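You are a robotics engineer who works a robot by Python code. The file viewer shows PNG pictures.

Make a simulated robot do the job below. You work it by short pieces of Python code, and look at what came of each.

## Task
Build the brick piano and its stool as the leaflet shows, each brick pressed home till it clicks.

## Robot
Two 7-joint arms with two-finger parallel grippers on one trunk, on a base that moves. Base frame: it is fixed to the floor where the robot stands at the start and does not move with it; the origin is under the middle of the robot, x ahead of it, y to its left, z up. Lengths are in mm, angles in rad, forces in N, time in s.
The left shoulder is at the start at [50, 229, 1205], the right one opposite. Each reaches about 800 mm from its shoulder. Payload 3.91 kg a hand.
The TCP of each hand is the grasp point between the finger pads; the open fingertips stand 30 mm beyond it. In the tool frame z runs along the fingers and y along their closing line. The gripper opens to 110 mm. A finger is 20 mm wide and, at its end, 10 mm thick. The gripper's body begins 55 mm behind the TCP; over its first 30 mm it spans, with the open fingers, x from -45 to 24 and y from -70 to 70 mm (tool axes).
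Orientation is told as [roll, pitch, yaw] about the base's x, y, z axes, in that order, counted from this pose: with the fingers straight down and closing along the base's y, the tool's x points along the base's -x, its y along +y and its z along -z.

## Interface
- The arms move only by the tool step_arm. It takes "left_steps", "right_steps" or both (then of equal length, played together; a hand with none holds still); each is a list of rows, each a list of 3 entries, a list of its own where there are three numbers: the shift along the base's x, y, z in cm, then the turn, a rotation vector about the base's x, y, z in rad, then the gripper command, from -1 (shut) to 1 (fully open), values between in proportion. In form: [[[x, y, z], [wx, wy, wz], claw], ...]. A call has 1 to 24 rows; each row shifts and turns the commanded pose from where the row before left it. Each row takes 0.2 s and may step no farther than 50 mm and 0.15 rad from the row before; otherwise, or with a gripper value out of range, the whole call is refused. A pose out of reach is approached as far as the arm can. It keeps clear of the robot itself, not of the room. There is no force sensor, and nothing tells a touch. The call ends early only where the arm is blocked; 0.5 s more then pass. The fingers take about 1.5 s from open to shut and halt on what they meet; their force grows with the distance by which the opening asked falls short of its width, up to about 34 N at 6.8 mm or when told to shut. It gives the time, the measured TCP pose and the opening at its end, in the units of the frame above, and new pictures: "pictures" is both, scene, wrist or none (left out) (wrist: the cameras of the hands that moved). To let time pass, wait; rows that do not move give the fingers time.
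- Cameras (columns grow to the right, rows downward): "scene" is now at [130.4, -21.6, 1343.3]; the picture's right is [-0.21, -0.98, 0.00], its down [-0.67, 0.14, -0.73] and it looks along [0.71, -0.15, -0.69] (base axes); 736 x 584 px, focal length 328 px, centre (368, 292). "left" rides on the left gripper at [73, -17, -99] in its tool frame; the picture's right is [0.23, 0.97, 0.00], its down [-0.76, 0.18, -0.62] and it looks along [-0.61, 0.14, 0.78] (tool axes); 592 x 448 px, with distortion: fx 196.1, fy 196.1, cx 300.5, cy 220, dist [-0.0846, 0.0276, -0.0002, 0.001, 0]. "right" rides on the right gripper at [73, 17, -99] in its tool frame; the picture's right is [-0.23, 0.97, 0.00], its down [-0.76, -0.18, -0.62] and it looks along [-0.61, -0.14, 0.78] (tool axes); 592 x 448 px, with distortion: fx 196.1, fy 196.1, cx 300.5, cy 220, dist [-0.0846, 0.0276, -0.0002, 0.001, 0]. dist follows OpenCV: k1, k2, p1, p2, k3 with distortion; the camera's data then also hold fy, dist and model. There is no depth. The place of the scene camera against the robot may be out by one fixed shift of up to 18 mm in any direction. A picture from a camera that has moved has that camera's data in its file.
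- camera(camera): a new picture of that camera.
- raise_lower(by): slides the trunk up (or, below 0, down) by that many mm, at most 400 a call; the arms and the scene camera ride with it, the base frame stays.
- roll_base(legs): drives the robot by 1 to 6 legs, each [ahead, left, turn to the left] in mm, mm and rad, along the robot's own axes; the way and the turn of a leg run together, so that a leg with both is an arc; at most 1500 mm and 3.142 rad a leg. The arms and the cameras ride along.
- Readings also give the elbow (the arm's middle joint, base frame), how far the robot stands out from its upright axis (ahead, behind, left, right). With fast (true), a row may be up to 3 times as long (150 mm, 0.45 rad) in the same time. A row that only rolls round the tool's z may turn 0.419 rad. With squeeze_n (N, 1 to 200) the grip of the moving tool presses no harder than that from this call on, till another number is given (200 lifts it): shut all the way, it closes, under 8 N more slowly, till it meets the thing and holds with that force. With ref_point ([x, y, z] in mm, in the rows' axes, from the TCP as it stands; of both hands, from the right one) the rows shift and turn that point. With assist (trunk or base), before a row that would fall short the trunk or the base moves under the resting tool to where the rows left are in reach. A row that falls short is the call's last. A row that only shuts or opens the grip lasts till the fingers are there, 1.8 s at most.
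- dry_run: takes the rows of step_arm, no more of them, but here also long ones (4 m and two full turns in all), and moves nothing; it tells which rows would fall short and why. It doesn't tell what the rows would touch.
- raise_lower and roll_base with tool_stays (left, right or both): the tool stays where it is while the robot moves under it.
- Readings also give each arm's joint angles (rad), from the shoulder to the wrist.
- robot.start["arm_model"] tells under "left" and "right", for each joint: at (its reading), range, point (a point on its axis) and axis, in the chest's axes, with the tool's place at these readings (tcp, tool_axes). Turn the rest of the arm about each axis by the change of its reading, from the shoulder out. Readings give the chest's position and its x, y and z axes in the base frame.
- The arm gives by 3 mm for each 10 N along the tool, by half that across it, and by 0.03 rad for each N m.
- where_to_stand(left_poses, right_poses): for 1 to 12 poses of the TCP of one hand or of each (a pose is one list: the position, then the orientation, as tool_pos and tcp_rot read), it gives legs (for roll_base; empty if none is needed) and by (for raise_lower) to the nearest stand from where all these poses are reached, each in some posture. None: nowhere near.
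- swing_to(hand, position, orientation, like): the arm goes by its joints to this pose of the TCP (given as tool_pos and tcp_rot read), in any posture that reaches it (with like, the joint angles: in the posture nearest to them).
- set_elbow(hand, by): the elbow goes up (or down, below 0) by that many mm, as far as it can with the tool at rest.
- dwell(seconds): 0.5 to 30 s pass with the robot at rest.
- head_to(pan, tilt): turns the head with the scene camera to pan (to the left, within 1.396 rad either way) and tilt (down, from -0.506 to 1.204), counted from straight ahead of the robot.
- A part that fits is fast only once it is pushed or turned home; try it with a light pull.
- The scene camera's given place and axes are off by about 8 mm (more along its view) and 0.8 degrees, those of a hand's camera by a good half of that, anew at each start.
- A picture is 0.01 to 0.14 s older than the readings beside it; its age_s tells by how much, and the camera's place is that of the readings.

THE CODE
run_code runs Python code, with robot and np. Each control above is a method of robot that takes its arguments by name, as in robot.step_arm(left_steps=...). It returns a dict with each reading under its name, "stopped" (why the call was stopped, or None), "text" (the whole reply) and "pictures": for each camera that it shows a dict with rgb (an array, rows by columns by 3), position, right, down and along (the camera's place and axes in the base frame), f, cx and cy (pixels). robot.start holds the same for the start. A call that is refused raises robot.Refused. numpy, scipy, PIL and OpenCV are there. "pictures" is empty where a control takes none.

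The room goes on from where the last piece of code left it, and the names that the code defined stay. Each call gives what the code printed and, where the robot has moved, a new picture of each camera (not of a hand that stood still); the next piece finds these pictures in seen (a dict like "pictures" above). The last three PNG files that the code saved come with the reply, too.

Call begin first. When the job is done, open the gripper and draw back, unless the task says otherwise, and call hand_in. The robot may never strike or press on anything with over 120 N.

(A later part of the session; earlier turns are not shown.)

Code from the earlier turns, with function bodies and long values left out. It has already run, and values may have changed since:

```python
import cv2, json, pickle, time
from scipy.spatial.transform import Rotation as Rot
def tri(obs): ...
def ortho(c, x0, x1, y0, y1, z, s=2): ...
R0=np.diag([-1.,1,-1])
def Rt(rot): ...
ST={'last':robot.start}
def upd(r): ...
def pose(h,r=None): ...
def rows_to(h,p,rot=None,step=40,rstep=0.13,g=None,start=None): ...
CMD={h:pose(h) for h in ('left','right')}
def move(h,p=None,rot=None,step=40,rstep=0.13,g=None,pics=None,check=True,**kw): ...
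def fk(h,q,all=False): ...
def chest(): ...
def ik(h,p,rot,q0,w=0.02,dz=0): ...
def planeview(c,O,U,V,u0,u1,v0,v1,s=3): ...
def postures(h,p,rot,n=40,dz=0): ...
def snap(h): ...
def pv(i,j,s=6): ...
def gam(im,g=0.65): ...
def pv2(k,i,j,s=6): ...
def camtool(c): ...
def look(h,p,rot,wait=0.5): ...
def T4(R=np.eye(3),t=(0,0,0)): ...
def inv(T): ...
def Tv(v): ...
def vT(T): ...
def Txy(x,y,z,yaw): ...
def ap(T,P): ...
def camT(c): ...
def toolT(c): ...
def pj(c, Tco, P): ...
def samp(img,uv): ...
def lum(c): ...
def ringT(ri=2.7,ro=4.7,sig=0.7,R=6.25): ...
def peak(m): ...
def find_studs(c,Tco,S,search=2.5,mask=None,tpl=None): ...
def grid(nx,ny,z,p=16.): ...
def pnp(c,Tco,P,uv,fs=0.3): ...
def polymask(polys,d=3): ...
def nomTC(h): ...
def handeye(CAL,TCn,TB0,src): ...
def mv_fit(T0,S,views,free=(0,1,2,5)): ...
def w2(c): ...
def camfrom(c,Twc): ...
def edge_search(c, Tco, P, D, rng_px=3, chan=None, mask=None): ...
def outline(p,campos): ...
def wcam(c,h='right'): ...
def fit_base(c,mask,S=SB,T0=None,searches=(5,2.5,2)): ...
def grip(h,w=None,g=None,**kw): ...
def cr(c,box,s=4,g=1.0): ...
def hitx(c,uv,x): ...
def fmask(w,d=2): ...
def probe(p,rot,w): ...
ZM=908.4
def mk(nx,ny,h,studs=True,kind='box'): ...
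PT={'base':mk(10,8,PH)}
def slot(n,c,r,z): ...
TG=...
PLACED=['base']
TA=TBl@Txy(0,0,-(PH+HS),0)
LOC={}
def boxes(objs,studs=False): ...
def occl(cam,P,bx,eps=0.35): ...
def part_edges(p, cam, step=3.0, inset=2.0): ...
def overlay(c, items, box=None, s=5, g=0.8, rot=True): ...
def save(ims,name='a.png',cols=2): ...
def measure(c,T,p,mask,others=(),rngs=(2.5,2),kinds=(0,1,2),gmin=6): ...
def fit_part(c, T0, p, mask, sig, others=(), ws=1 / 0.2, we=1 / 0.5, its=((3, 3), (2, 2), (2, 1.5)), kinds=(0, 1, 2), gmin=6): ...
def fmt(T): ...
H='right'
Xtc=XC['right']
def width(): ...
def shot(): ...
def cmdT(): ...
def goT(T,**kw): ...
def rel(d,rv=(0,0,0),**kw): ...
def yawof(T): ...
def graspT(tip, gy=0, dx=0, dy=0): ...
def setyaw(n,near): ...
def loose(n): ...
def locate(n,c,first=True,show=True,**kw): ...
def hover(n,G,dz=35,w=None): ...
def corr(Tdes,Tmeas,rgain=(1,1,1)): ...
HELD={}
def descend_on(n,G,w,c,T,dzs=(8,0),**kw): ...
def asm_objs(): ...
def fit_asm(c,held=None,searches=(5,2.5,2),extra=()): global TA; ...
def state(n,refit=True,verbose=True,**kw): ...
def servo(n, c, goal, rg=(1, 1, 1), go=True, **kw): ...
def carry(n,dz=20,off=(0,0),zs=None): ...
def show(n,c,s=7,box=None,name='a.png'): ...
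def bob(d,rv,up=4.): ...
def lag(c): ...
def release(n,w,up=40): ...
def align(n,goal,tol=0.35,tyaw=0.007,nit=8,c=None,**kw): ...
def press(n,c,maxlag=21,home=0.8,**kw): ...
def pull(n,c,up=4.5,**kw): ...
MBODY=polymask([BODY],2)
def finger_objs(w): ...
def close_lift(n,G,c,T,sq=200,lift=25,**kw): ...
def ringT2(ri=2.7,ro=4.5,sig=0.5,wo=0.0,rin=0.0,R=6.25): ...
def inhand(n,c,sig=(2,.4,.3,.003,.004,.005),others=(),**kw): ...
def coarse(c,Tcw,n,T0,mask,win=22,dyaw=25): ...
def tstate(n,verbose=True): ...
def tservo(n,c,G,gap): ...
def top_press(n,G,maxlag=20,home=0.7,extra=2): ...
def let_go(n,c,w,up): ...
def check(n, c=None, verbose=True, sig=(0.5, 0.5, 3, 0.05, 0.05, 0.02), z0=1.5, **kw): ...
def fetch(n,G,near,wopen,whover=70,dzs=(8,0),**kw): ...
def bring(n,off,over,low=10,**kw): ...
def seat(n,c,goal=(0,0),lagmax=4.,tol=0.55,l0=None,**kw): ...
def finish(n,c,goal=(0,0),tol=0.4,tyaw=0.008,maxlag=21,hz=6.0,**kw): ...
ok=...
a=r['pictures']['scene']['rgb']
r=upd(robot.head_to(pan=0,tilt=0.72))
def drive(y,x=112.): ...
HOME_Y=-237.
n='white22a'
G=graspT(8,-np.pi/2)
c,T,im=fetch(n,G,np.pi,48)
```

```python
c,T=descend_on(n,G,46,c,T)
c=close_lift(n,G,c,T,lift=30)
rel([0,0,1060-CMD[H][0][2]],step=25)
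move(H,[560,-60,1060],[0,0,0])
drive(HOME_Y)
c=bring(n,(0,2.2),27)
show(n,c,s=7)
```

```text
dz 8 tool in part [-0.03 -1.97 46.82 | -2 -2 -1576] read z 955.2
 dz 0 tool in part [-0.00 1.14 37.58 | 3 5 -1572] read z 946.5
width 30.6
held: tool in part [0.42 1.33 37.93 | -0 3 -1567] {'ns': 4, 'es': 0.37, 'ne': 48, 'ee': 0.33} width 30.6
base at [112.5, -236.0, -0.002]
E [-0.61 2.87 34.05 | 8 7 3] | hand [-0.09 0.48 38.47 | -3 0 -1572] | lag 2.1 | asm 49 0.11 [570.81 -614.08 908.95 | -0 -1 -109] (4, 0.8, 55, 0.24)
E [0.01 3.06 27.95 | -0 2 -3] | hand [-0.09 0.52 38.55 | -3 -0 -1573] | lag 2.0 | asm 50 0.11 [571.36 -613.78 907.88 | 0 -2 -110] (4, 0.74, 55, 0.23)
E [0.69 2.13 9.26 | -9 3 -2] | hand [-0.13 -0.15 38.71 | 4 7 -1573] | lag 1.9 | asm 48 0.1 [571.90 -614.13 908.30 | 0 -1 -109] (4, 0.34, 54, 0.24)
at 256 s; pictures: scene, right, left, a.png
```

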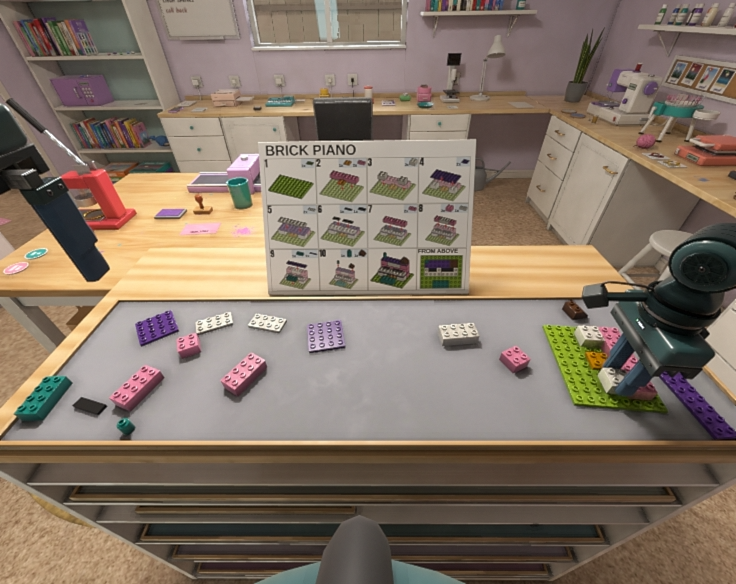

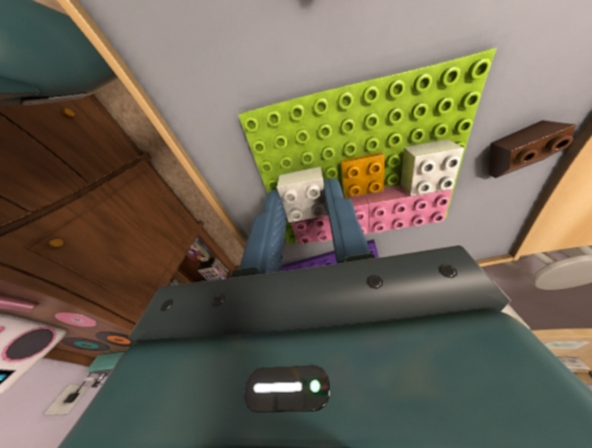

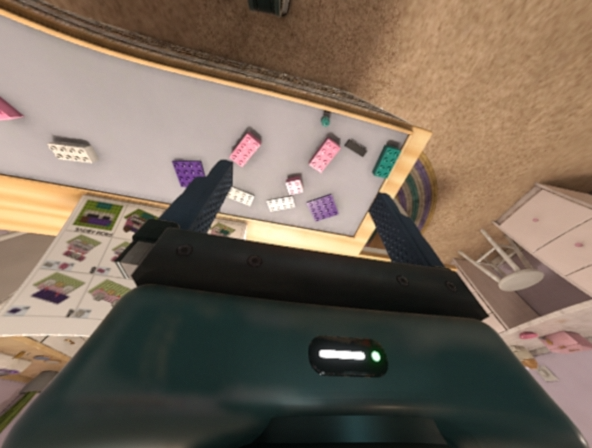

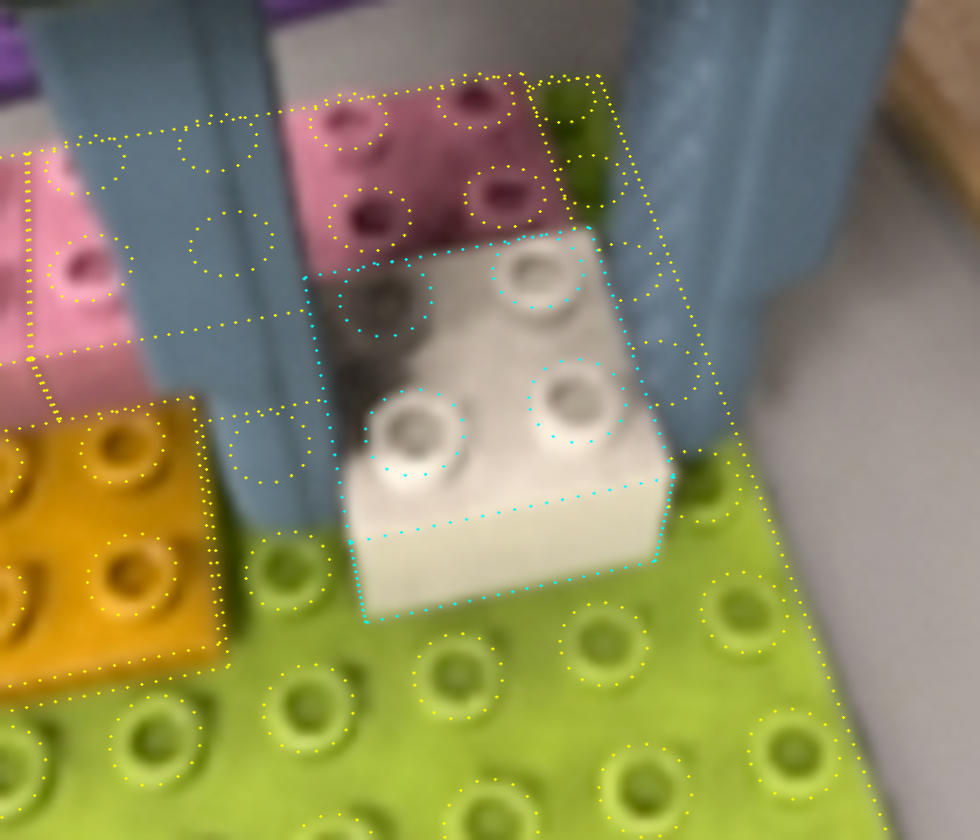

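```python
def diag(n,c,Hh=None,s=9):
    Hh=c['Hh'] if Hh is None else Hh; T=inv(Xtc)@Hh; p=PT[n]
    w=2*float(np.abs(Hh[1,:2])@[p['hx'],p['hy']]) if p['kind']!='cyl' else 15.7
    oth=([(c['Ta']@T_,p_) for T_,p_ in asm_objs()] if 'Ta' in c else [])+finger_objs(w+0.6)
    sP,sU,eP,eU,eN,eK=measure(c,T,p,MBODY,oth,(2,2))
    m=pj(c,T,[[0,0,p['h']/2]])[0]; box=(int(m[0]-55),int(m[1]-55),int(m[0]+55),int(m[1]+55))
    im=overlay(c,[(T,p,(0,255,255))],box,s,rot=False).copy(); tr=lambda uv:((uv+0.5-np.array(box[:2]))*s-0.5)
    for u in tr(eU): cv2.circle(im,tuple(u.round().astype(int)),2,(255,0,0),-1)
    for u in tr(sU): cv2.circle(im,tuple(u.round().astype(int)),3,(255,0,0),-1)
    for u in tr(pj(c,T,sP)): cv2.circle(im,tuple(u.round().astype(int)),2,(0,0,255),-1)
    return im[::-1,::-1]
save(diag(n,c))
for ws,we in ((4,2),(1e-3,2),(4,1e-3)):
    Hh,inf=inhand(n,c,others=[(c['Ta']@T,p) for T,p in asm_objs()],ws=ws,we=we); print(ws,we,fmt(inv(Hh)@inv(T4(R0))),inf)
    Hh,inf=inhand(n,c,sig=(2,.4,1,.003,.05,.005),others=[(c['Ta']@T,p) for T,p in asm_objs()],ws=ws,we=we); print(' free',fmt(inv(Hh)@inv(T4(R0))),inf)
```

```text
4 2 [-0.13 -0.15 38.71 | 4 7 -1573] {'ns': 4, 'es': 0.34, 'ne': 54, 'ee': 0.24}
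 free [-0.01 0.09 39.88 | 19 20 -1572] {'ns': 4, 'es': 0.21, 'ne': 52, 'ee': 0.1}
0.001 2 [-0.11 -0.06 38.49 | 3 6 -1573] {'ns': 4, 'es': 0.48, 'ne': 54, 'ee': 0.29}
 free [0.01 -0.05 39.58 | 19 21 -1572] {'ns': 4, 'es': 0.27, 'ne': 54, 'ee': 0.1}
4 0.001 [-0.12 -0.75 38.08 | 0 2 -1568] {'ns': 4, 'es': 0.38, 'ne': 53, 'ee': 0.4}
 free [-0.07 -0.05 39.34 | 8 10 -1568] {'ns': 4, 'es': 0.24, 'ne': 53, 'ee': 0.25}
at 256 s; pictures: a.png
```

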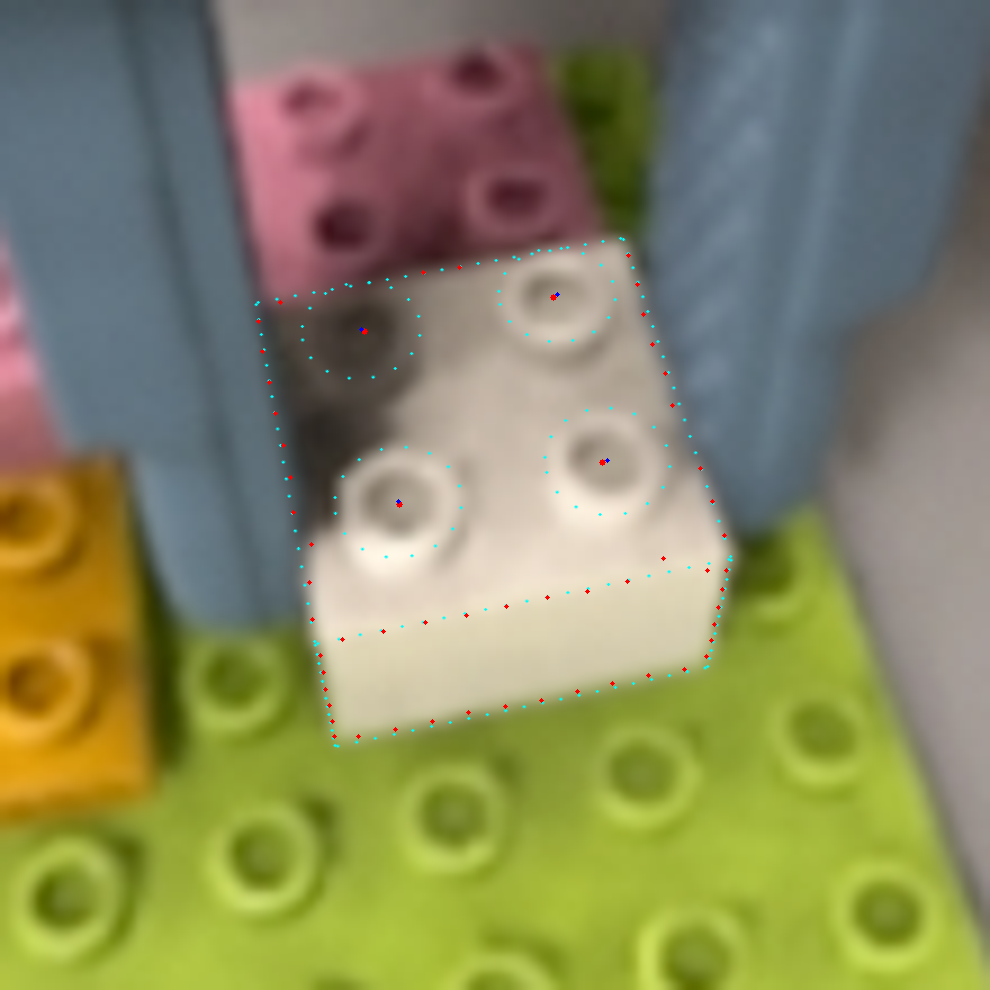

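```python
Hh=c['Hh']; P=inv(Hh); G2=G.copy(); G2[:3,3]=[0,0.2,39.0]; HELD[n]=inv(G2)
c,ok=finish(n,None,(-0.05,-0.1),tyaw=0.012); print(ok)
show(n,c,s=7)
```

```text
E [0.62 1.77 8.50 | -8 5 0] | hand [-0.13 0.26 39.46 | 4 4 -1574] | lag 1.9 | asm 50 0.1 [571.90 -614.13 908.31 | 0 -1 -110] (4, 0.24, 54, 0.25)
E [0.50 0.12 7.07 | -7 5 -2] | hand [-0.13 0.23 39.43 | 4 4 -1574] | lag 3.4 | asm 50 0.1 [571.25 -613.51 908.86 | 1 -2 -106] (4, 0.25, 53, 0.21)
E [0.38 1.22 4.98 | -8 4 -1] | hand [-0.11 0.29 39.45 | 4 4 -1574] | lag 1.8 | asm 49 0.09 [571.99 -613.79 908.21 | 0 -2 -108] (4, 0.27, 55, 0.21)
E [-0.17 0.20 5.50 | -7 5 -6] | hand [-0.13 0.26 39.43 | 4 4 -1574] | lag 1.4 | asm 49 0.1 [571.75 -614.77 908.32 | 0 -2 -103] (4, 0.24, 54, 0.24)
aligned True
E [-0.01 0.42 4.70 | -7 5 -9] | hand [-0.10 0.27 39.42 | 4 4 -1573] | lag 2.5 | asm 49 0.11 [571.30 -614.63 908.97 | 1 -3 -100] (4, 0.28, 54, 0.2)
E [-0.00 0.44 4.71 | -8 5 -8] | hand [-0.12 0.25 39.41 | 4 4 -1574] | lag 3.7 | asm 49 0.1 [571.30 -614.59 908.95 | 1 -3 -100] (4, 0.27, 54, 0.2)
E [0.07 0.45 4.25 | -10 4 -4] | hand [-0.13 0.26 39.43 | 4 4 -1574] | lag 4.4 | asm 49 0.11 [571.48 -615.02 908.73 | -1 -3 -104] (4, 0.23, 54, 0.2)
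E [0.06 0.40 4.15 | -1 5 -1] | hand [-0.11 0.31 39.48 | 4 4 -1574] | lag 2.1 | asm 49 0.11 [570.76 -614.91 908.47 | -0 -3 -105] (4, 0.26, 55, 0.2)
E [0.08 0.44 4.23 | -1 4 -1] | hand [-0.12 0.24 39.42 | 4 4 -1574] | lag 3.3 | asm 49 0.1 [570.73 -614.96 908.43 | 0 -3 -105] (4, 0.26, 54, 0.21)
E [0.06 0.40 4.17 | 0 4 -1] | hand [-0.11 0.25 39.42 | 5 4 -1574] | lag 4.5 | asm 49 0.11 [571.86 -614.44 908.44 | -0 -4 -106] (4, 0.27, 54, 0.21)
E [0.08 0.42 3.93 | 0 3 -1] | hand [-0.12 0.23 39.42 | 5 5 -1574] | lag 7.3 | asm 49 0.1 [571.85 -614.49 908.45 | -0 -4 -106] (4, 0.26, 54, 0.23)
E [0.13 0.43 3.48 | 0 5 -1] | hand [-0.12 0.23 39.44 | 5 4 -1574] | lag 9.5 | asm 50 0.11 [571.46 -615.08 907.97 | 0 -2 -107] (4, 0.22, 54, 0.22)
E [0.11 0.38 0.70 | 1 1 -1] | hand [-0.11 0.32 39.52 | 4 3 -1574] | lag 10.5 | asm 49 0.08 [571.41 -614.89 908.67 | -0 -2 -107] (4, 0.22, 54, 0.19)
E [0.10 0.40 0.68 | 1 1 -1] | hand [-0.11 0.29 39.52 | 4 3 -1574] | lag 12.5 | asm 49 0.08 [571.41 -614.88 908.70 | -0 -2 -107] (4, 0.22, 54, 0.19)
E [0.11 0.39 0.72 | 0 1 -1] | hand [-0.12 0.30 39.51 | 4 4 -1574] | lag 2.4 | asm 49 0.08 [569.59 -615.27 908.68 | 0 -3 -107] (4, 0.22, 54, 0.2)
home True
E [0.10 0.42 0.87 | -0 4 -1] | hand [-0.14 0.29 39.47 | 4 4 -1575] | lag 2.4 | asm 49 0.08 [570.79 -616.04 913.00 | 0 1 -107] (4, 0.25, 54, 0.2)
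pull: hand rose 4.6, part against the model 0.15
True
at 267 s; pictures: scene, right, a.png
```

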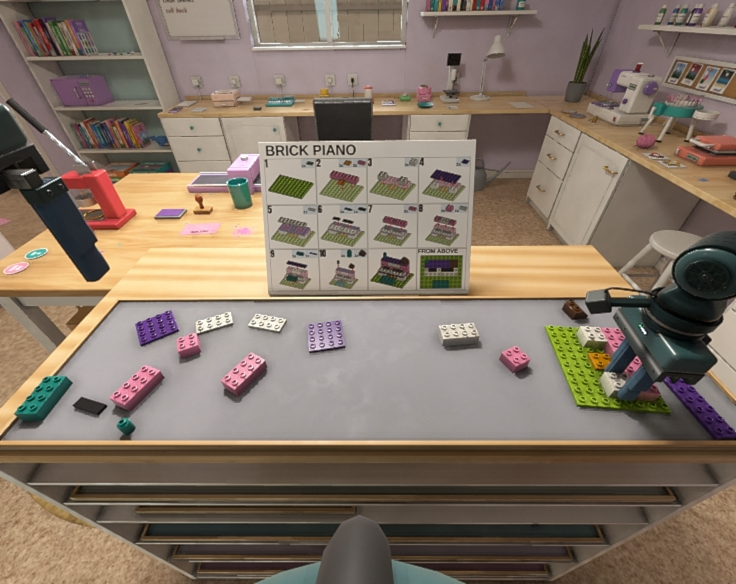

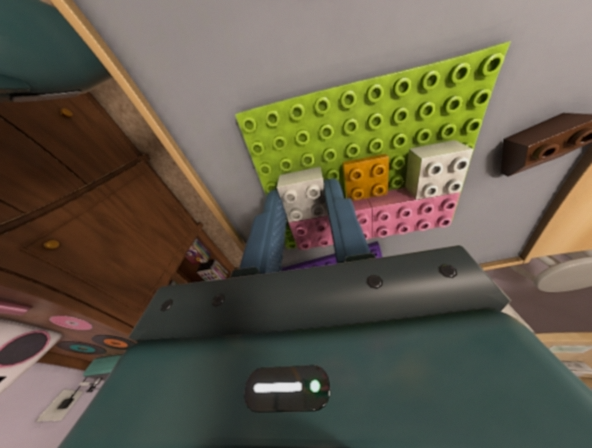

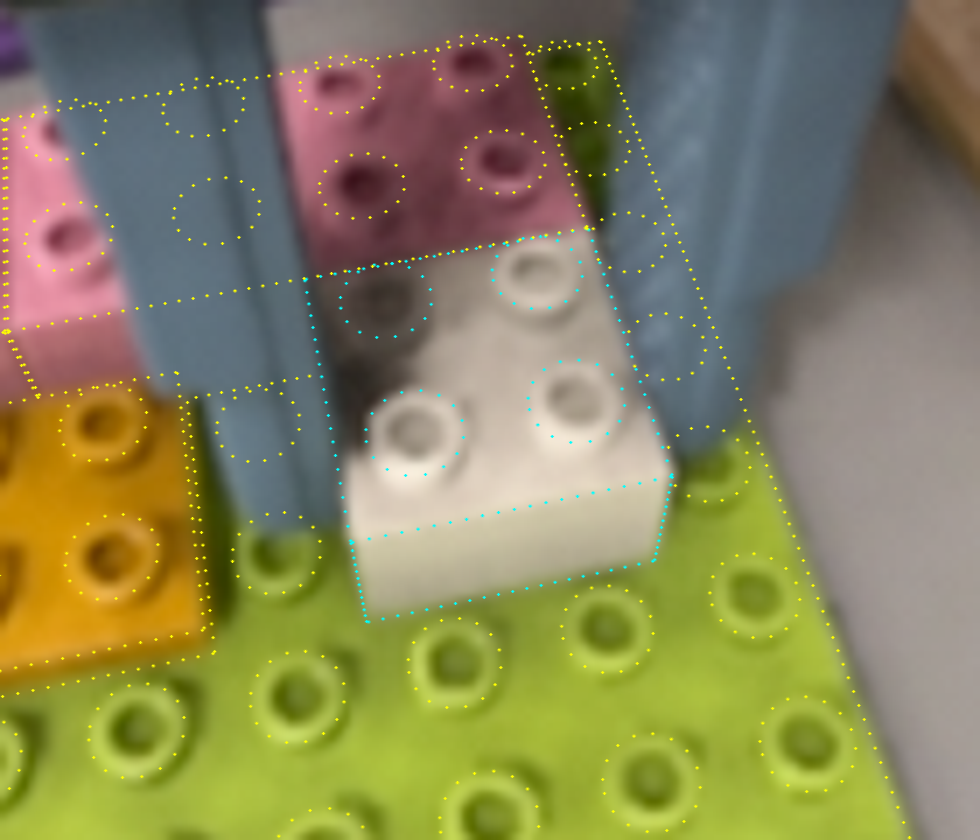

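```python
rel([0,0,-1]); release(n,38,up=30); grip(H,110)
goT(TA@Txy(0,-5,85,-np.pi/2)@T4(R0))
c=shot()
for m in ('white22a','white22b','orange','pinkC','pinkD'):
    c=check(m,c,z0=0,sig=(.3,.3,2,.01,.01,.01))
save(overlay(c,[(c['Ta']@T,p,(0,0,255)) for T,p in asm_objs()],(170,70,450,260),5))
```

```text
check white22a [-0.16 0.06 -0.19 | 0 2 -5] {'ns': 4, 'es': 0.1, 'ne': 53, 'ee': 0.17} 55 0.1
check white22b [-0.09 -0.18 -0.00 | -5 -2 2] {'ns': 3, 'es': 0.12, 'ne': 65, 'ee': 0.2} 56 0.1
check orange [-0.08 0.06 -0.28 | 7 2 -2] {'ns': 4, 'es': 0.13, 'ne': 39, 'ee': 0.14} 55 0.1
check pinkC [0.00 -0.08 0.24 | -9 3 -3] {'ns': 8, 'es': 0.12, 'ne': 56, 'ee': 0.34} 51 0.1
check pinkD [-0.20 0.13 0.48 | -8 3 -0] {'ns': 6, 'es': 0.17, 'ne': 45, 'ee': 0.27} 53 0.1
at 272 s; pictures: scene, right, a.png
```

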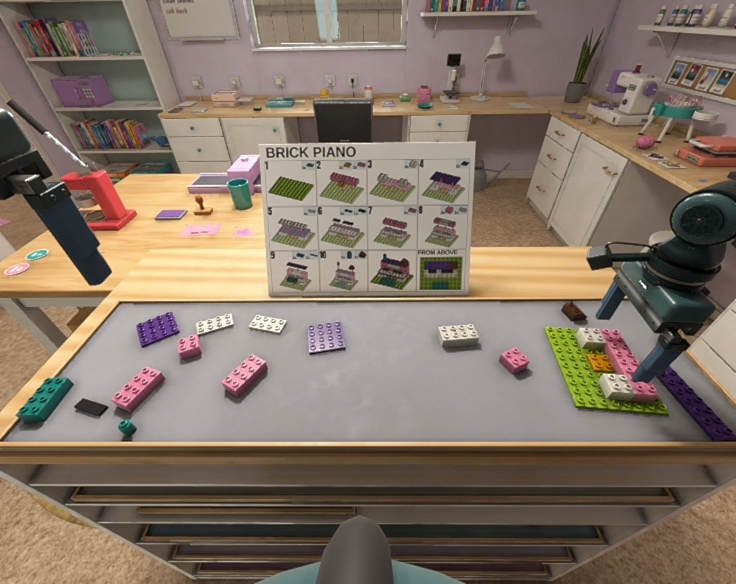

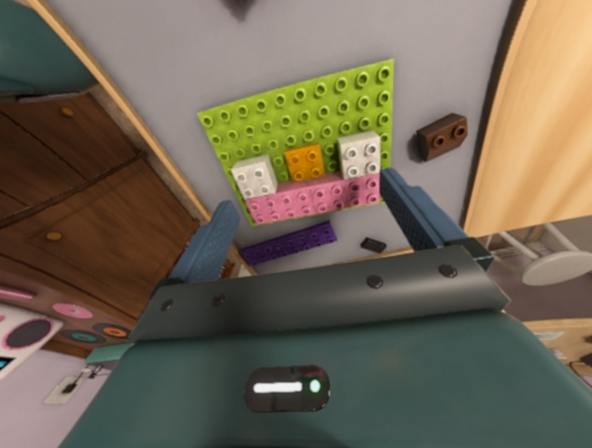

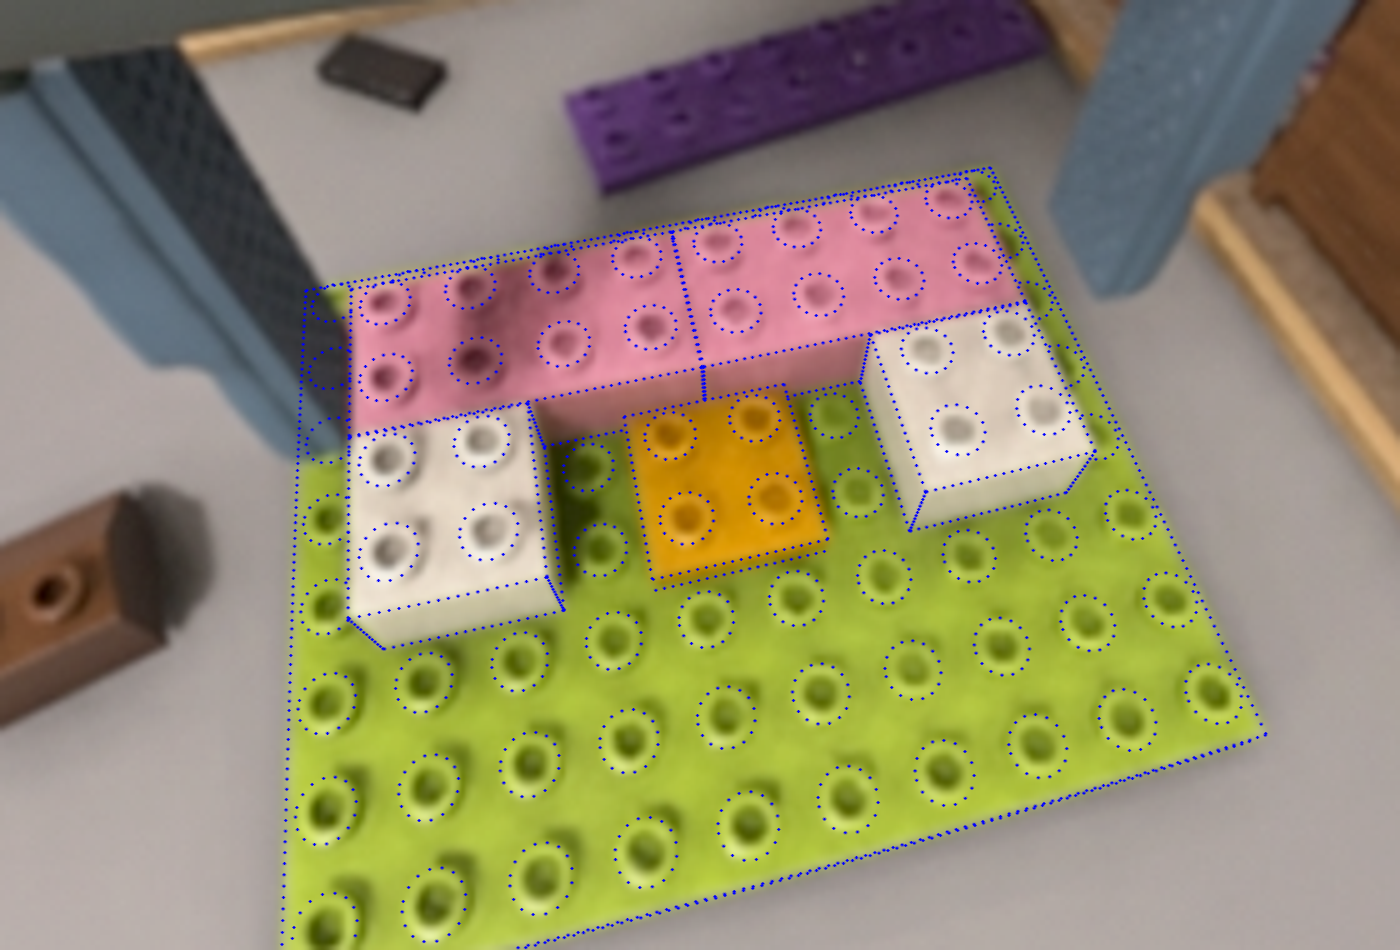

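```python
def inhand(n,c,sig=(2,.4,.6,.003,.008,.005),others=(),**kw):
    Rr=np.abs(HELD[n][:3,:3].T).round(); sg=np.r_[Rr@np.array(sig[:3]),Rr@np.array(sig[3:])]
    w=2*float(np.abs(HELD[n][1,:2])@[PT[n]['hx'],PT[n]['hy']]) if PT[n]['kind']!='cyl' else 15.7
    kw.setdefault('ws',4)
    T,inf=fit_part(c,inv(Xtc)@HELD[n],PT[n],MBODY,sg,list(others)+finger_objs(w+0.6),**kw)
    return Xtc@T,inf
PICS={}
def close_lift(n,G,c,T,sq=200,lift=25,**kw):
    P=inv(T)@inv(Xtc); e=inv(G)@P; G2=G@Txy(e[0,3],-0.2,0,0); G2[2,3]=0.5*(P[2,3]+c['Tw'][2,3]-ZM)
    r=grip(H,g=-1,squeeze_n=sq); HELD[n]=inv(G2)
    c1=shot(); Hh,inf=inhand(n,c1,**kw); print('shut: width',width(),'read z %.1f'%c1['Tw'][2,3],fmt(inv(Hh)@inv(T4(R0))),inf)
    rel([0,0,lift],step=8)
    c2=shot(); Hh,inf=inhand(n,c2,**kw); HELD[n]=Hh; c2['Hh']=Hh; PICS[n]=(c,c1,c2)
    print('held: tool in part',fmt(inv(Hh)@inv(T4(R0))),inf,'width',width())
    return c2
n='purpleB'; G=graspT(1.3,0)
c,T,im=fetch(n,G,0.1,80,whover=96)
c,T=descend_on(n,G,78,c,T,dzs=(8,3,0))
c=close_lift(n,G,c,T)
save([im,diag(n,c,s=6)])
```

```text
purpleB at [639.12 -161.53 907.94 | 4 0 188] score 0.18 {'ns': 15, 'es': 0.56, 'ne': 66, 'ee': 0.21}
 dz 8 tool in part [0.91 -1.19 38.63 | -3 -1 5] read z 946.5
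 dz 3 tool in part [-0.56 -0.41 34.82 | -4 2 -5] read z 943.1
 dz 0 tool in part [0.52 -0.12 31.14 | 3 -0 2] read z 939.2
shut: width 62.7 read z 939.0 [0.69 0.25 30.53 | -0 -1 0] {'ns': 15, 'es': 0.34, 'ne': 68, 'ee': 0.17}
held: tool in part [0.50 0.31 30.88 | -1 0 0] {'ns': 15, 'es': 0.35, 'ne': 81, 'ee': 0.19} width 62.7
at 281 s; pictures: scene, right, a.png
```

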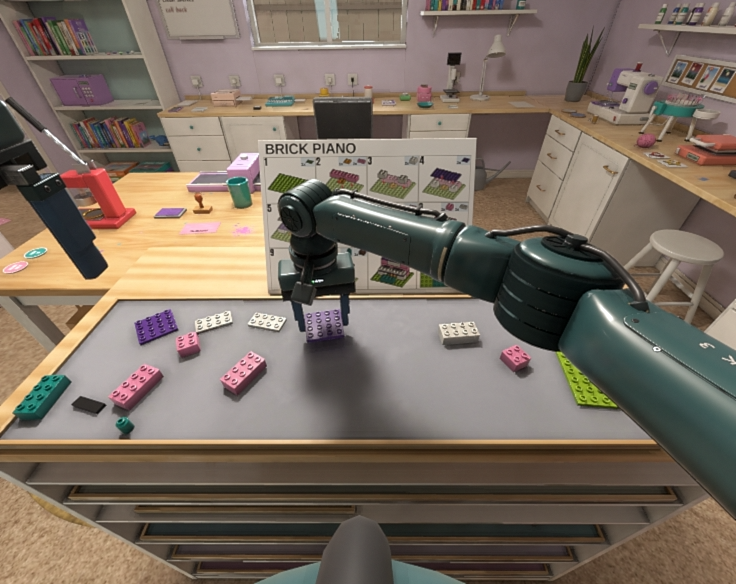

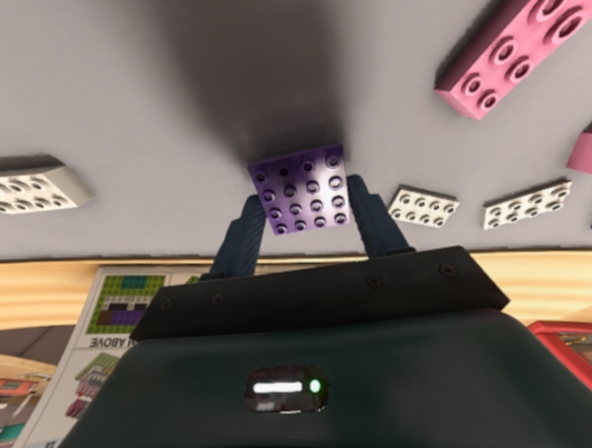

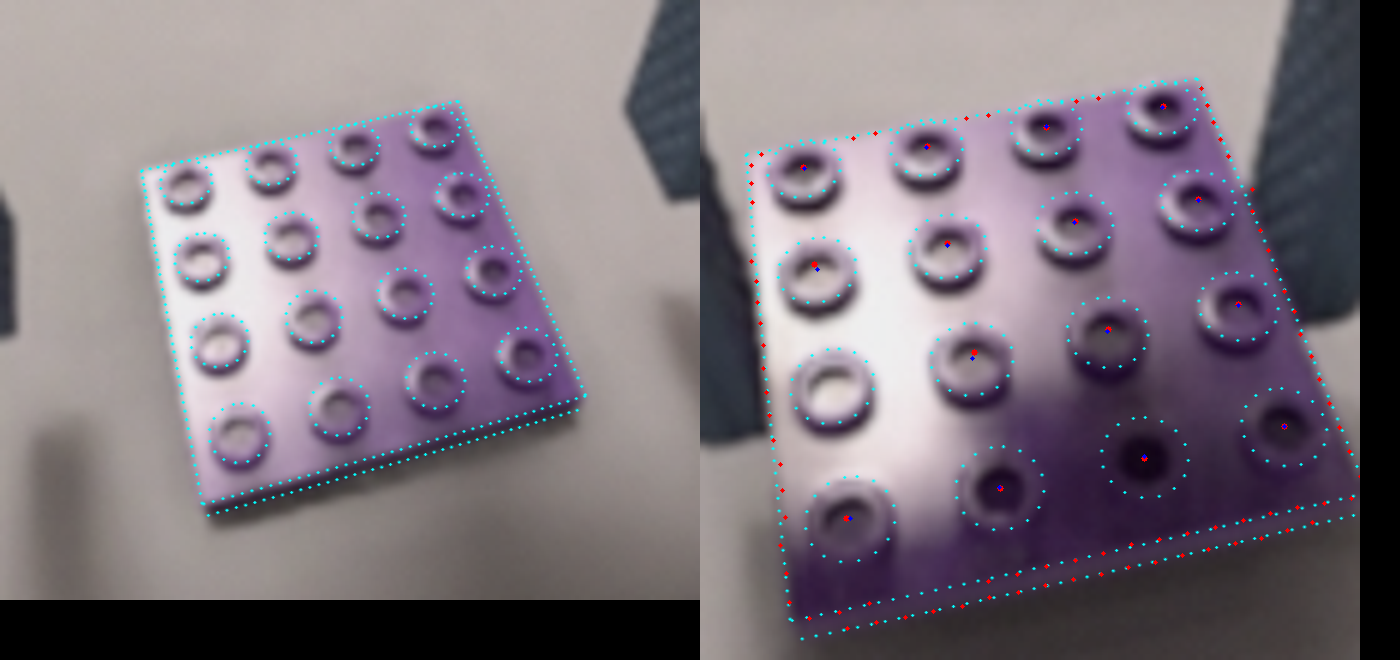

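```python
c=bring(n,(0,0),12,low=12)
c,ok=finish(n,c,(0,-0.1),tyaw=0.006,maxlag=24); print(ok)
show(n,c,s=7)
```

```text
E [-0.74 1.48 18.95 | -11 -4 -6] | hand [0.42 0.12 31.26 | 1 3 -2] | lag 1.0 | asm 38 0.15 [570.28 -616.44 908.08 | 2 1 -106] (16, 0.11, 78, 0.22)
E [0.18 0.10 12.33 | -3 -4 2] | hand [0.43 0.14 31.31 | 0 4 -1] | lag 0.9 | asm 37 0.15 [570.94 -615.79 907.69 | 2 0 -107] (16, 0.11, 78, 0.22)
E [0.23 0.01 7.04 | -2 -0 3] | hand [0.44 0.14 31.21 | 1 1 -2] | lag 2.5 | asm 36 0.14 [571.14 -616.10 908.39 | 2 2 -106] (16, 0.12, 75, 0.22)
E [-0.68 -1.65 6.42 | -4 0 2] | hand [0.38 0.12 31.28 | 0 1 -2] | lag 3.4 | asm 40 0.16 [570.04 -616.42 908.80 | 2 2 -106] (16, 0.11, 75, 0.22)
E [-0.50 -0.12 5.09 | -3 1 2] | hand [0.39 0.12 31.21 | 1 -0 -2] | lag 1.3 | asm 37 0.13 [570.82 -616.71 907.64 | 2 3 -107] (16, 0.11, 75, 0.22)
E [0.63 0.20 5.57 | -2 -0 2] | hand [0.43 0.12 31.21 | 1 1 -2] | lag 1.2 | asm 36 0.16 [571.06 -616.37 907.93 | 2 1 -106] (16, 0.11, 74, 0.2)
E [-0.24 -0.39 6.42 | -3 0 2] | hand [0.37 0.12 31.24 | 1 -0 -2] | lag 2.1 | asm 38 0.1 [570.61 -615.74 908.42 | 3 1 -105] (16, 0.12, 74, 0.21)
aligned True
E [-0.29 0.06 5.11 | -3 0 2] | hand [0.38 0.11 31.22 | 1 -0 -2] | lag 2.1 | asm 37 0.17 [570.87 -615.78 908.46 | 4 1 -105] (16, 0.12, 73, 0.23)
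E [-0.23 0.04 3.89 | -3 -0 2] | hand [0.34 0.12 31.27 | 2 0 -2] | lag 1.6 | asm 36 0.14 [571.06 -615.85 907.81 | 2 2 -107] (16, 0.12, 69, 0.24)
E [0.05 -0.17 3.53 | -5 -2 1] | hand [0.39 0.10 31.19 | 2 -1 -2] | lag 3.1 | asm 36 0.16 [570.35 -615.42 908.45 | 1 2 -106] (16, 0.12, 75, 0.26)
E [0.07 -0.16 3.44 | -4 -2 2] | hand [0.38 0.10 31.19 | 2 -1 -2] | lag 4.3 | asm 36 0.16 [570.33 -615.36 908.43 | 2 2 -106] (16, 0.12, 74, 0.23)
E [0.05 -0.15 3.40 | -4 -2 1] | hand [0.38 0.09 31.15 | 2 -1 -2] | lag 5.4 | asm 36 0.14 [570.36 -615.33 908.31 | 1 1 -106] (16, 0.12, 72, 0.25)
E [0.11 -0.15 3.05 | -4 -5 1] | hand [0.37 0.09 31.21 | 2 -0 -2] | lag 8.2 | asm 36 0.16 [570.48 -615.23 908.36 | 2 1 -105] (16, 0.11, 72, 0.29)
E [0.10 -0.15 2.90 | -4 -7 1] | hand [0.36 0.09 31.17 | 2 -1 -2] | lag 11.0 | asm 36 0.15 [570.34 -615.77 908.39 | 2 2 -105] (16, 0.12, 75, 0.28)
E [0.09 -0.14 2.81 | -6 -9 1] | hand [0.37 0.10 31.15 | 2 -1 -2] | lag 13.5 | asm 36 0.14 [570.74 -615.80 907.99 | 1 2 -105] (16, 0.12, 74, 0.29)
E [0.18 -0.12 2.65 | -6 -12 1] | hand [0.36 0.11 31.26 | 2 1 -2] | lag 15.4 | asm 36 0.14 [570.80 -615.83 907.93 | 1 2 -106] (16, 0.12, 70, 0.28)
E [0.16 -0.10 2.42 | -7 -12 1] | hand [0.40 0.02 31.00 | 3 -0 -3] | lag 17.4 | asm 37 0.12 [570.62 -615.86 908.48 | 2 1 -105] (16, 0.13, 71, 0.28)
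E [-0.14 -0.13 0.50 | -8 -11 -1] | hand [0.72 0.04 30.20 | 3 -1 -1] | lag 16.8 | asm 37 0.13 [570.01 -614.88 908.53 | 2 2 -105] (16, 0.16, 75, 0.34)
E [-0.11 -0.11 0.46 | -8 -12 -1] | hand [0.71 0.01 30.24 | 3 -0 -0] | lag 18.8 | asm 37 0.13 [570.07 -614.84 908.54 | 2 2 -106] (16, 0.16, 67, 0.33)
E [-0.15 -0.12 0.48 | -6 -9 -1] | hand [0.78 0.01 30.11 | 3 0 -1] | lag 3.2 | asm 37 0.15 [571.13 -616.14 908.90 | 2 3 -103] (16, 0.16, 72, 0.4)
home True
E [-0.14 -0.14 0.27 | -4 -7 -1] | hand [0.80 0.01 30.13 | 3 1 -1] | lag 1.7 | asm 37 0.17 [569.94 -615.90 912.26 | 3 8 -106] (16, 0.15, 66, 0.39)
pull: hand rose 3.0, part against the model -0.21
True
at 301 s; pictures: scene, right, a.png
```

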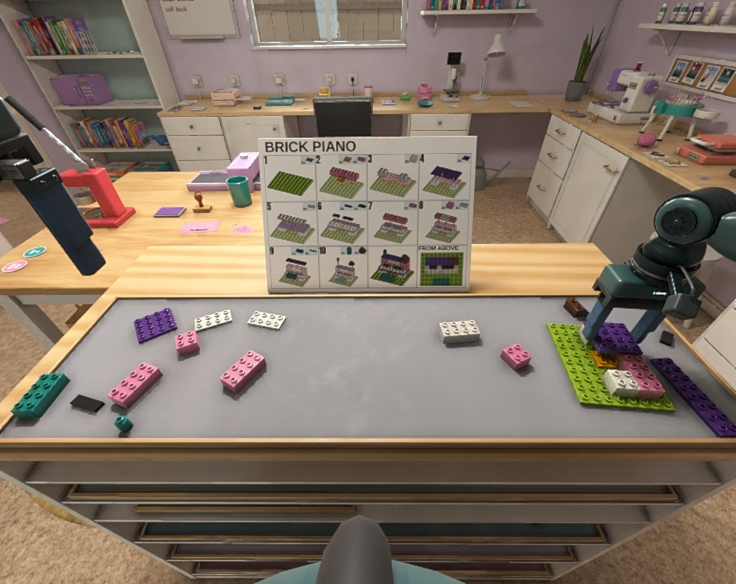

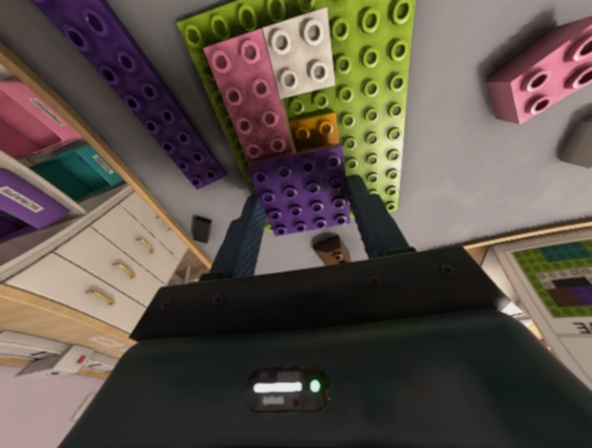

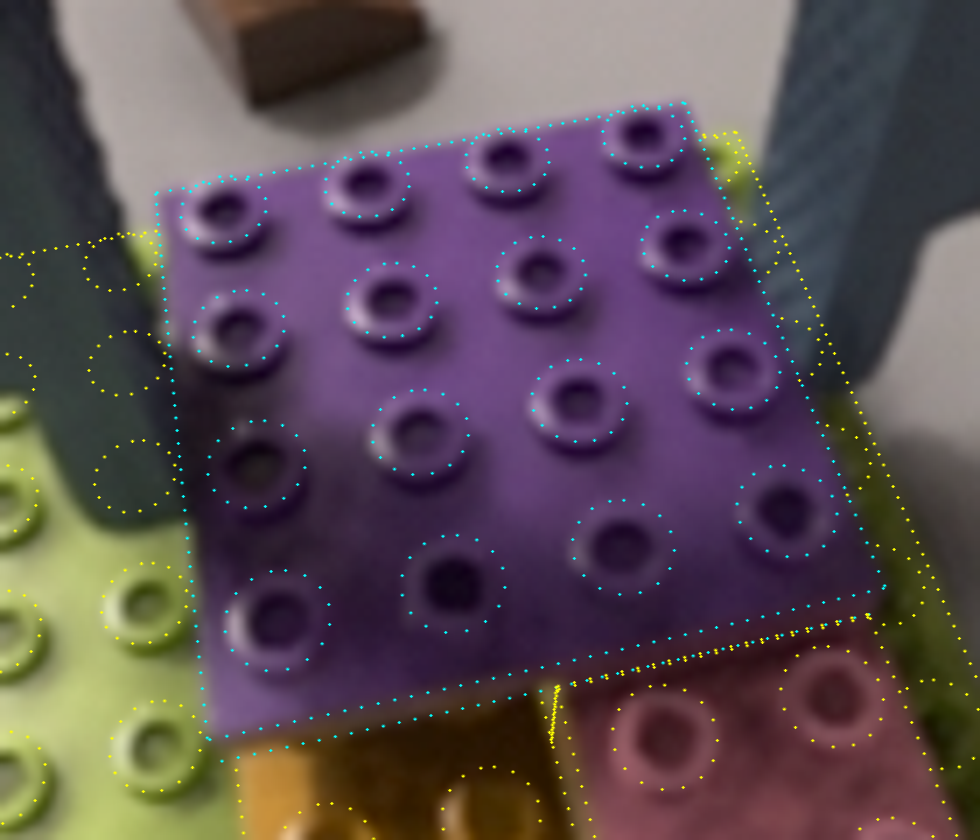

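```python
release(n,76,up=25)
c=check(n,z0=0.3,sig=(.3,.3,2,.03,.03,.01))
PLACED.remove(n); grip(H,8)
c,ok=top_press(n,graspT(0,0,dx=16,dy=16),maxlag=12,extra=8)
PLACED.append(n); grip(H,100); rel([0,0,15])
c=check(n,z0=0.3,sig=(.3,.3,2,.03,.03,.01)); show(n,c,s=7)
```

```text
check purpleB [-0.17 -0.14 0.68 | -20 -9 -2] {'ns': 16, 'es': 0.1, 'ne': 70, 'ee': 0.28} 37 0.14
tool [1.31 0.86 54.04 | -2 4 -1] gap 13.14 | lag 2.3 | asm 42 0.15 [570.23 -617.04 908.45 | 3 0 -104]
tool [16.01 17.08 49.92 | -2 4 -1] gap 9.02 | lag 1.9 | asm 39 0.17 [569.65 -617.58 908.08 | 2 2 -103]
tool [16.13 14.95 46.87 | -3 4 -1] gap 5.97 | lag 2.8 | asm 38 0.17 [569.92 -617.27 908.55 | 2 1 -104]
tool [16.09 14.74 44.45 | -2 4 -1] gap 3.55 | lag 2.7 | asm 37 0.14 [569.39 -617.62 907.82 | 3 1 -105]
tool [16.13 14.89 41.45 | -3 2 -1] gap 0.55 | lag 2.6 | asm 37 0.12 [569.57 -617.28 907.80 | 2 2 -105]
tool [16.06 14.96 41.34 | -3 -0 -2] gap 0.44 | lag 5.0 | asm 37 0.13 [569.54 -616.67 907.24 | 2 1 -105]
tool [15.86 15.18 41.08 | -7 -8 -2] gap 0.18 | lag 13.5 | asm 37 0.14 [570.21 -616.98 908.05 | 2 2 -104]
check purpleB [-0.44 -0.04 0.86 | -17 13 -4] {'ns': 16, 'es': 0.17, 'ne': 80, 'ee': 0.29} 41 0.14
at 311 s; pictures: scene, right, a.png
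```

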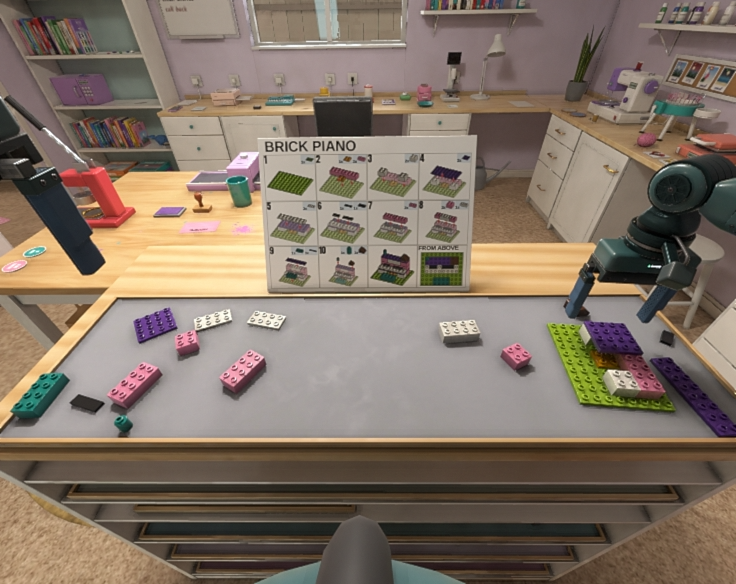

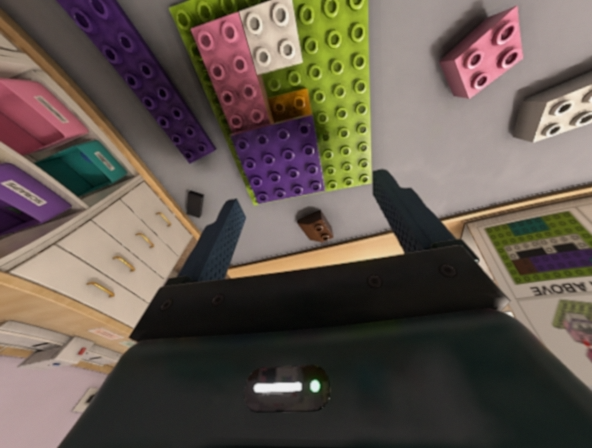

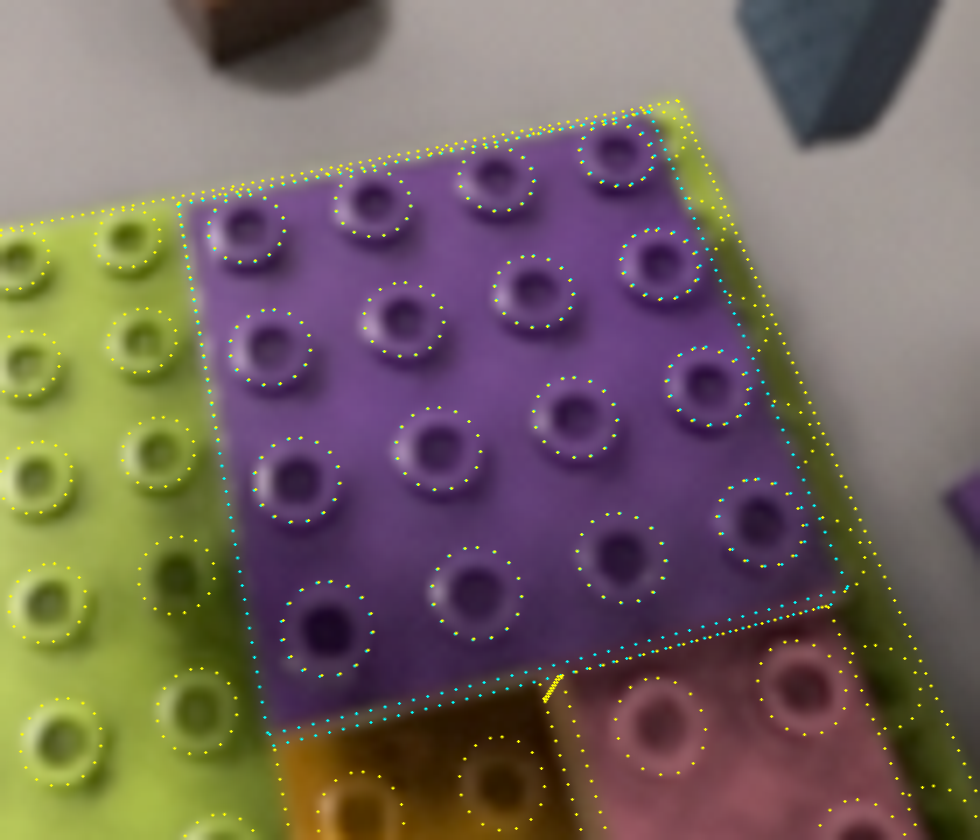

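```python
PLACED.remove(n); grip(H,8)
c,ok=top_press(n,graspT(0,0,dx=0,dy=-16),maxlag=20,extra=14,home=1.0)
PLACED.append(n)
c,ok=top_press('pinkC',graspT(0,0,dx=0,dy=0),maxlag=8,extra=4,home=1.0)
```

```text
tool [16.38 15.03 61.98 | -0 4 1] gap 21.08 | lag 1.6 | asm 41 0.15 [569.56 -618.20 908.93 | 2 1 -107]
tool [-0.52 -14.82 50.52 | -1 3 2] gap 9.62 | lag 1.2 | asm 39 0.13 [569.27 -618.28 907.85 | 1 2 -106]
tool [-0.35 -16.11 46.20 | -1 4 1] gap 5.30 | lag 2.3 | asm 38 0.13 [570.01 -617.59 909.15 | 2 1 -107]
tool [0.37 -15.85 43.99 | -2 3 1] gap 3.09 | lag 1.9 | asm 38 0.14 [570.21 -617.77 908.02 | 3 1 -106]
tool [0.40 -16.51 41.33 | -1 2 0] gap 0.43 | lag 2.5 | asm 37 0.15 [569.28 -618.55 908.25 | 3 1 -106]
tool [0.36 -16.47 41.30 | -1 0 0] gap 0.40 | lag 4.6 | asm 37 0.17 [569.41 -618.38 907.41 | 2 1 -105]
tool [0.03 -16.45 40.70 | -2 -10 -1] gap -0.20 | lag 18.7 | asm 37 0.14 [570.15 -618.24 908.03 | 2 1 -107]
tool [63.69 -0.27 68.66 | -3 4 2] gap 14.96 | lag 2.6 | asm 46 0.13 [569.15 -617.71 907.63 | 3 1 -108]
tool [2.00 -0.22 60.59 | -1 2 3] gap 6.89 | lag 0.8 | asm 39 0.12 [568.37 -617.75 907.86 | 1 1 -108]
tool [-0.00 -0.37 59.42 | -1 3 -6] gap 5.72 | lag 1.2 | asm 39 0.11 [569.11 -617.75 908.01 | 0 1 -108]
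tool [0.99 -0.36 56.39 | -0 4 -7] gap 2.69 | lag 0.9 | asm 36 0.12 [568.66 -618.49 907.75 | 1 2 -109]
tool [-0.29 0.77 53.34 | -2 4 -5] gap -0.36 | lag 1.9 | asm 36 0.12 [568.88 -617.95 908.78 | 1 1 -108]
tool [0.15 0.61 53.11 | -2 2 -6] gap -0.59 | lag 4.4 | asm 36 0.09 [569.14 -617.95 908.55 | 1 1 -108]
tool [0.04 0.59 52.95 | -1 -2 -7] gap -0.75 | lag 7.5 | asm 36 0.1 [569.03 -618.35 907.89 | 1 -0 -109]
at 323 s; pictures: scene, right
```

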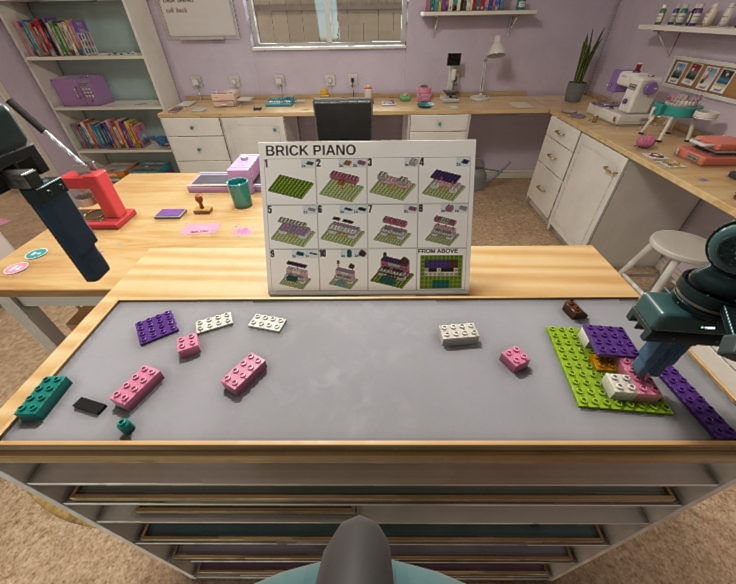

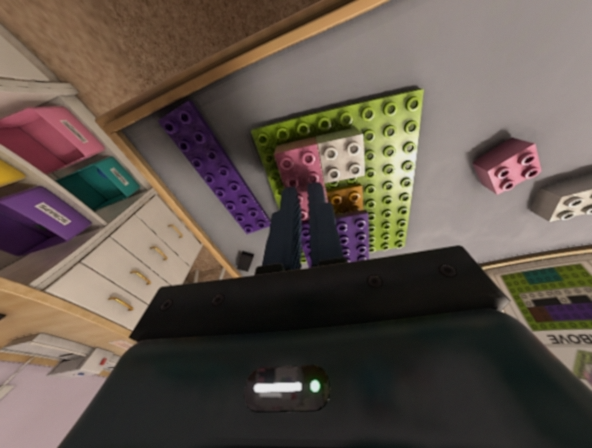

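```python
def go_left(y):
    rel([0,0,1060-CMD[H][0][2]],step=25); move(H,[560,-480,1060],[0,0,0]); drive(y)
def go_home():
    rel([0,0,1060-CMD[H][0][2]],step=25); b=ST['last']['robot x, y, heading']
    move(H,[560,b[1]-250,1060],[0,0,0]); drive(HOME_Y)
for m in ('purpleA','wplateA','wplateB','pinkA','pinkB','pink22a','teal24','black13','cyl'):
    LOC[m][0,3]+=5; LOC[m][1,3]+=max(0,LOC[m][1,3]+100)*0.022
go_left(200)
n='purpleA'; G=graspT(2.0,0)
c,T,im=fetch(n,G,0.6,80,whover=96); save(im)
```

```text
base at [110.2, 195.6, -0.0]
purpleA at [663.10 156.82 908.60 | -0 0 620] score 0.19 {'ns': 15, 'es': 0.52, 'ne': 58, 'ee': 0.2}
at 333 s; pictures: scene, right, left, a.png
```

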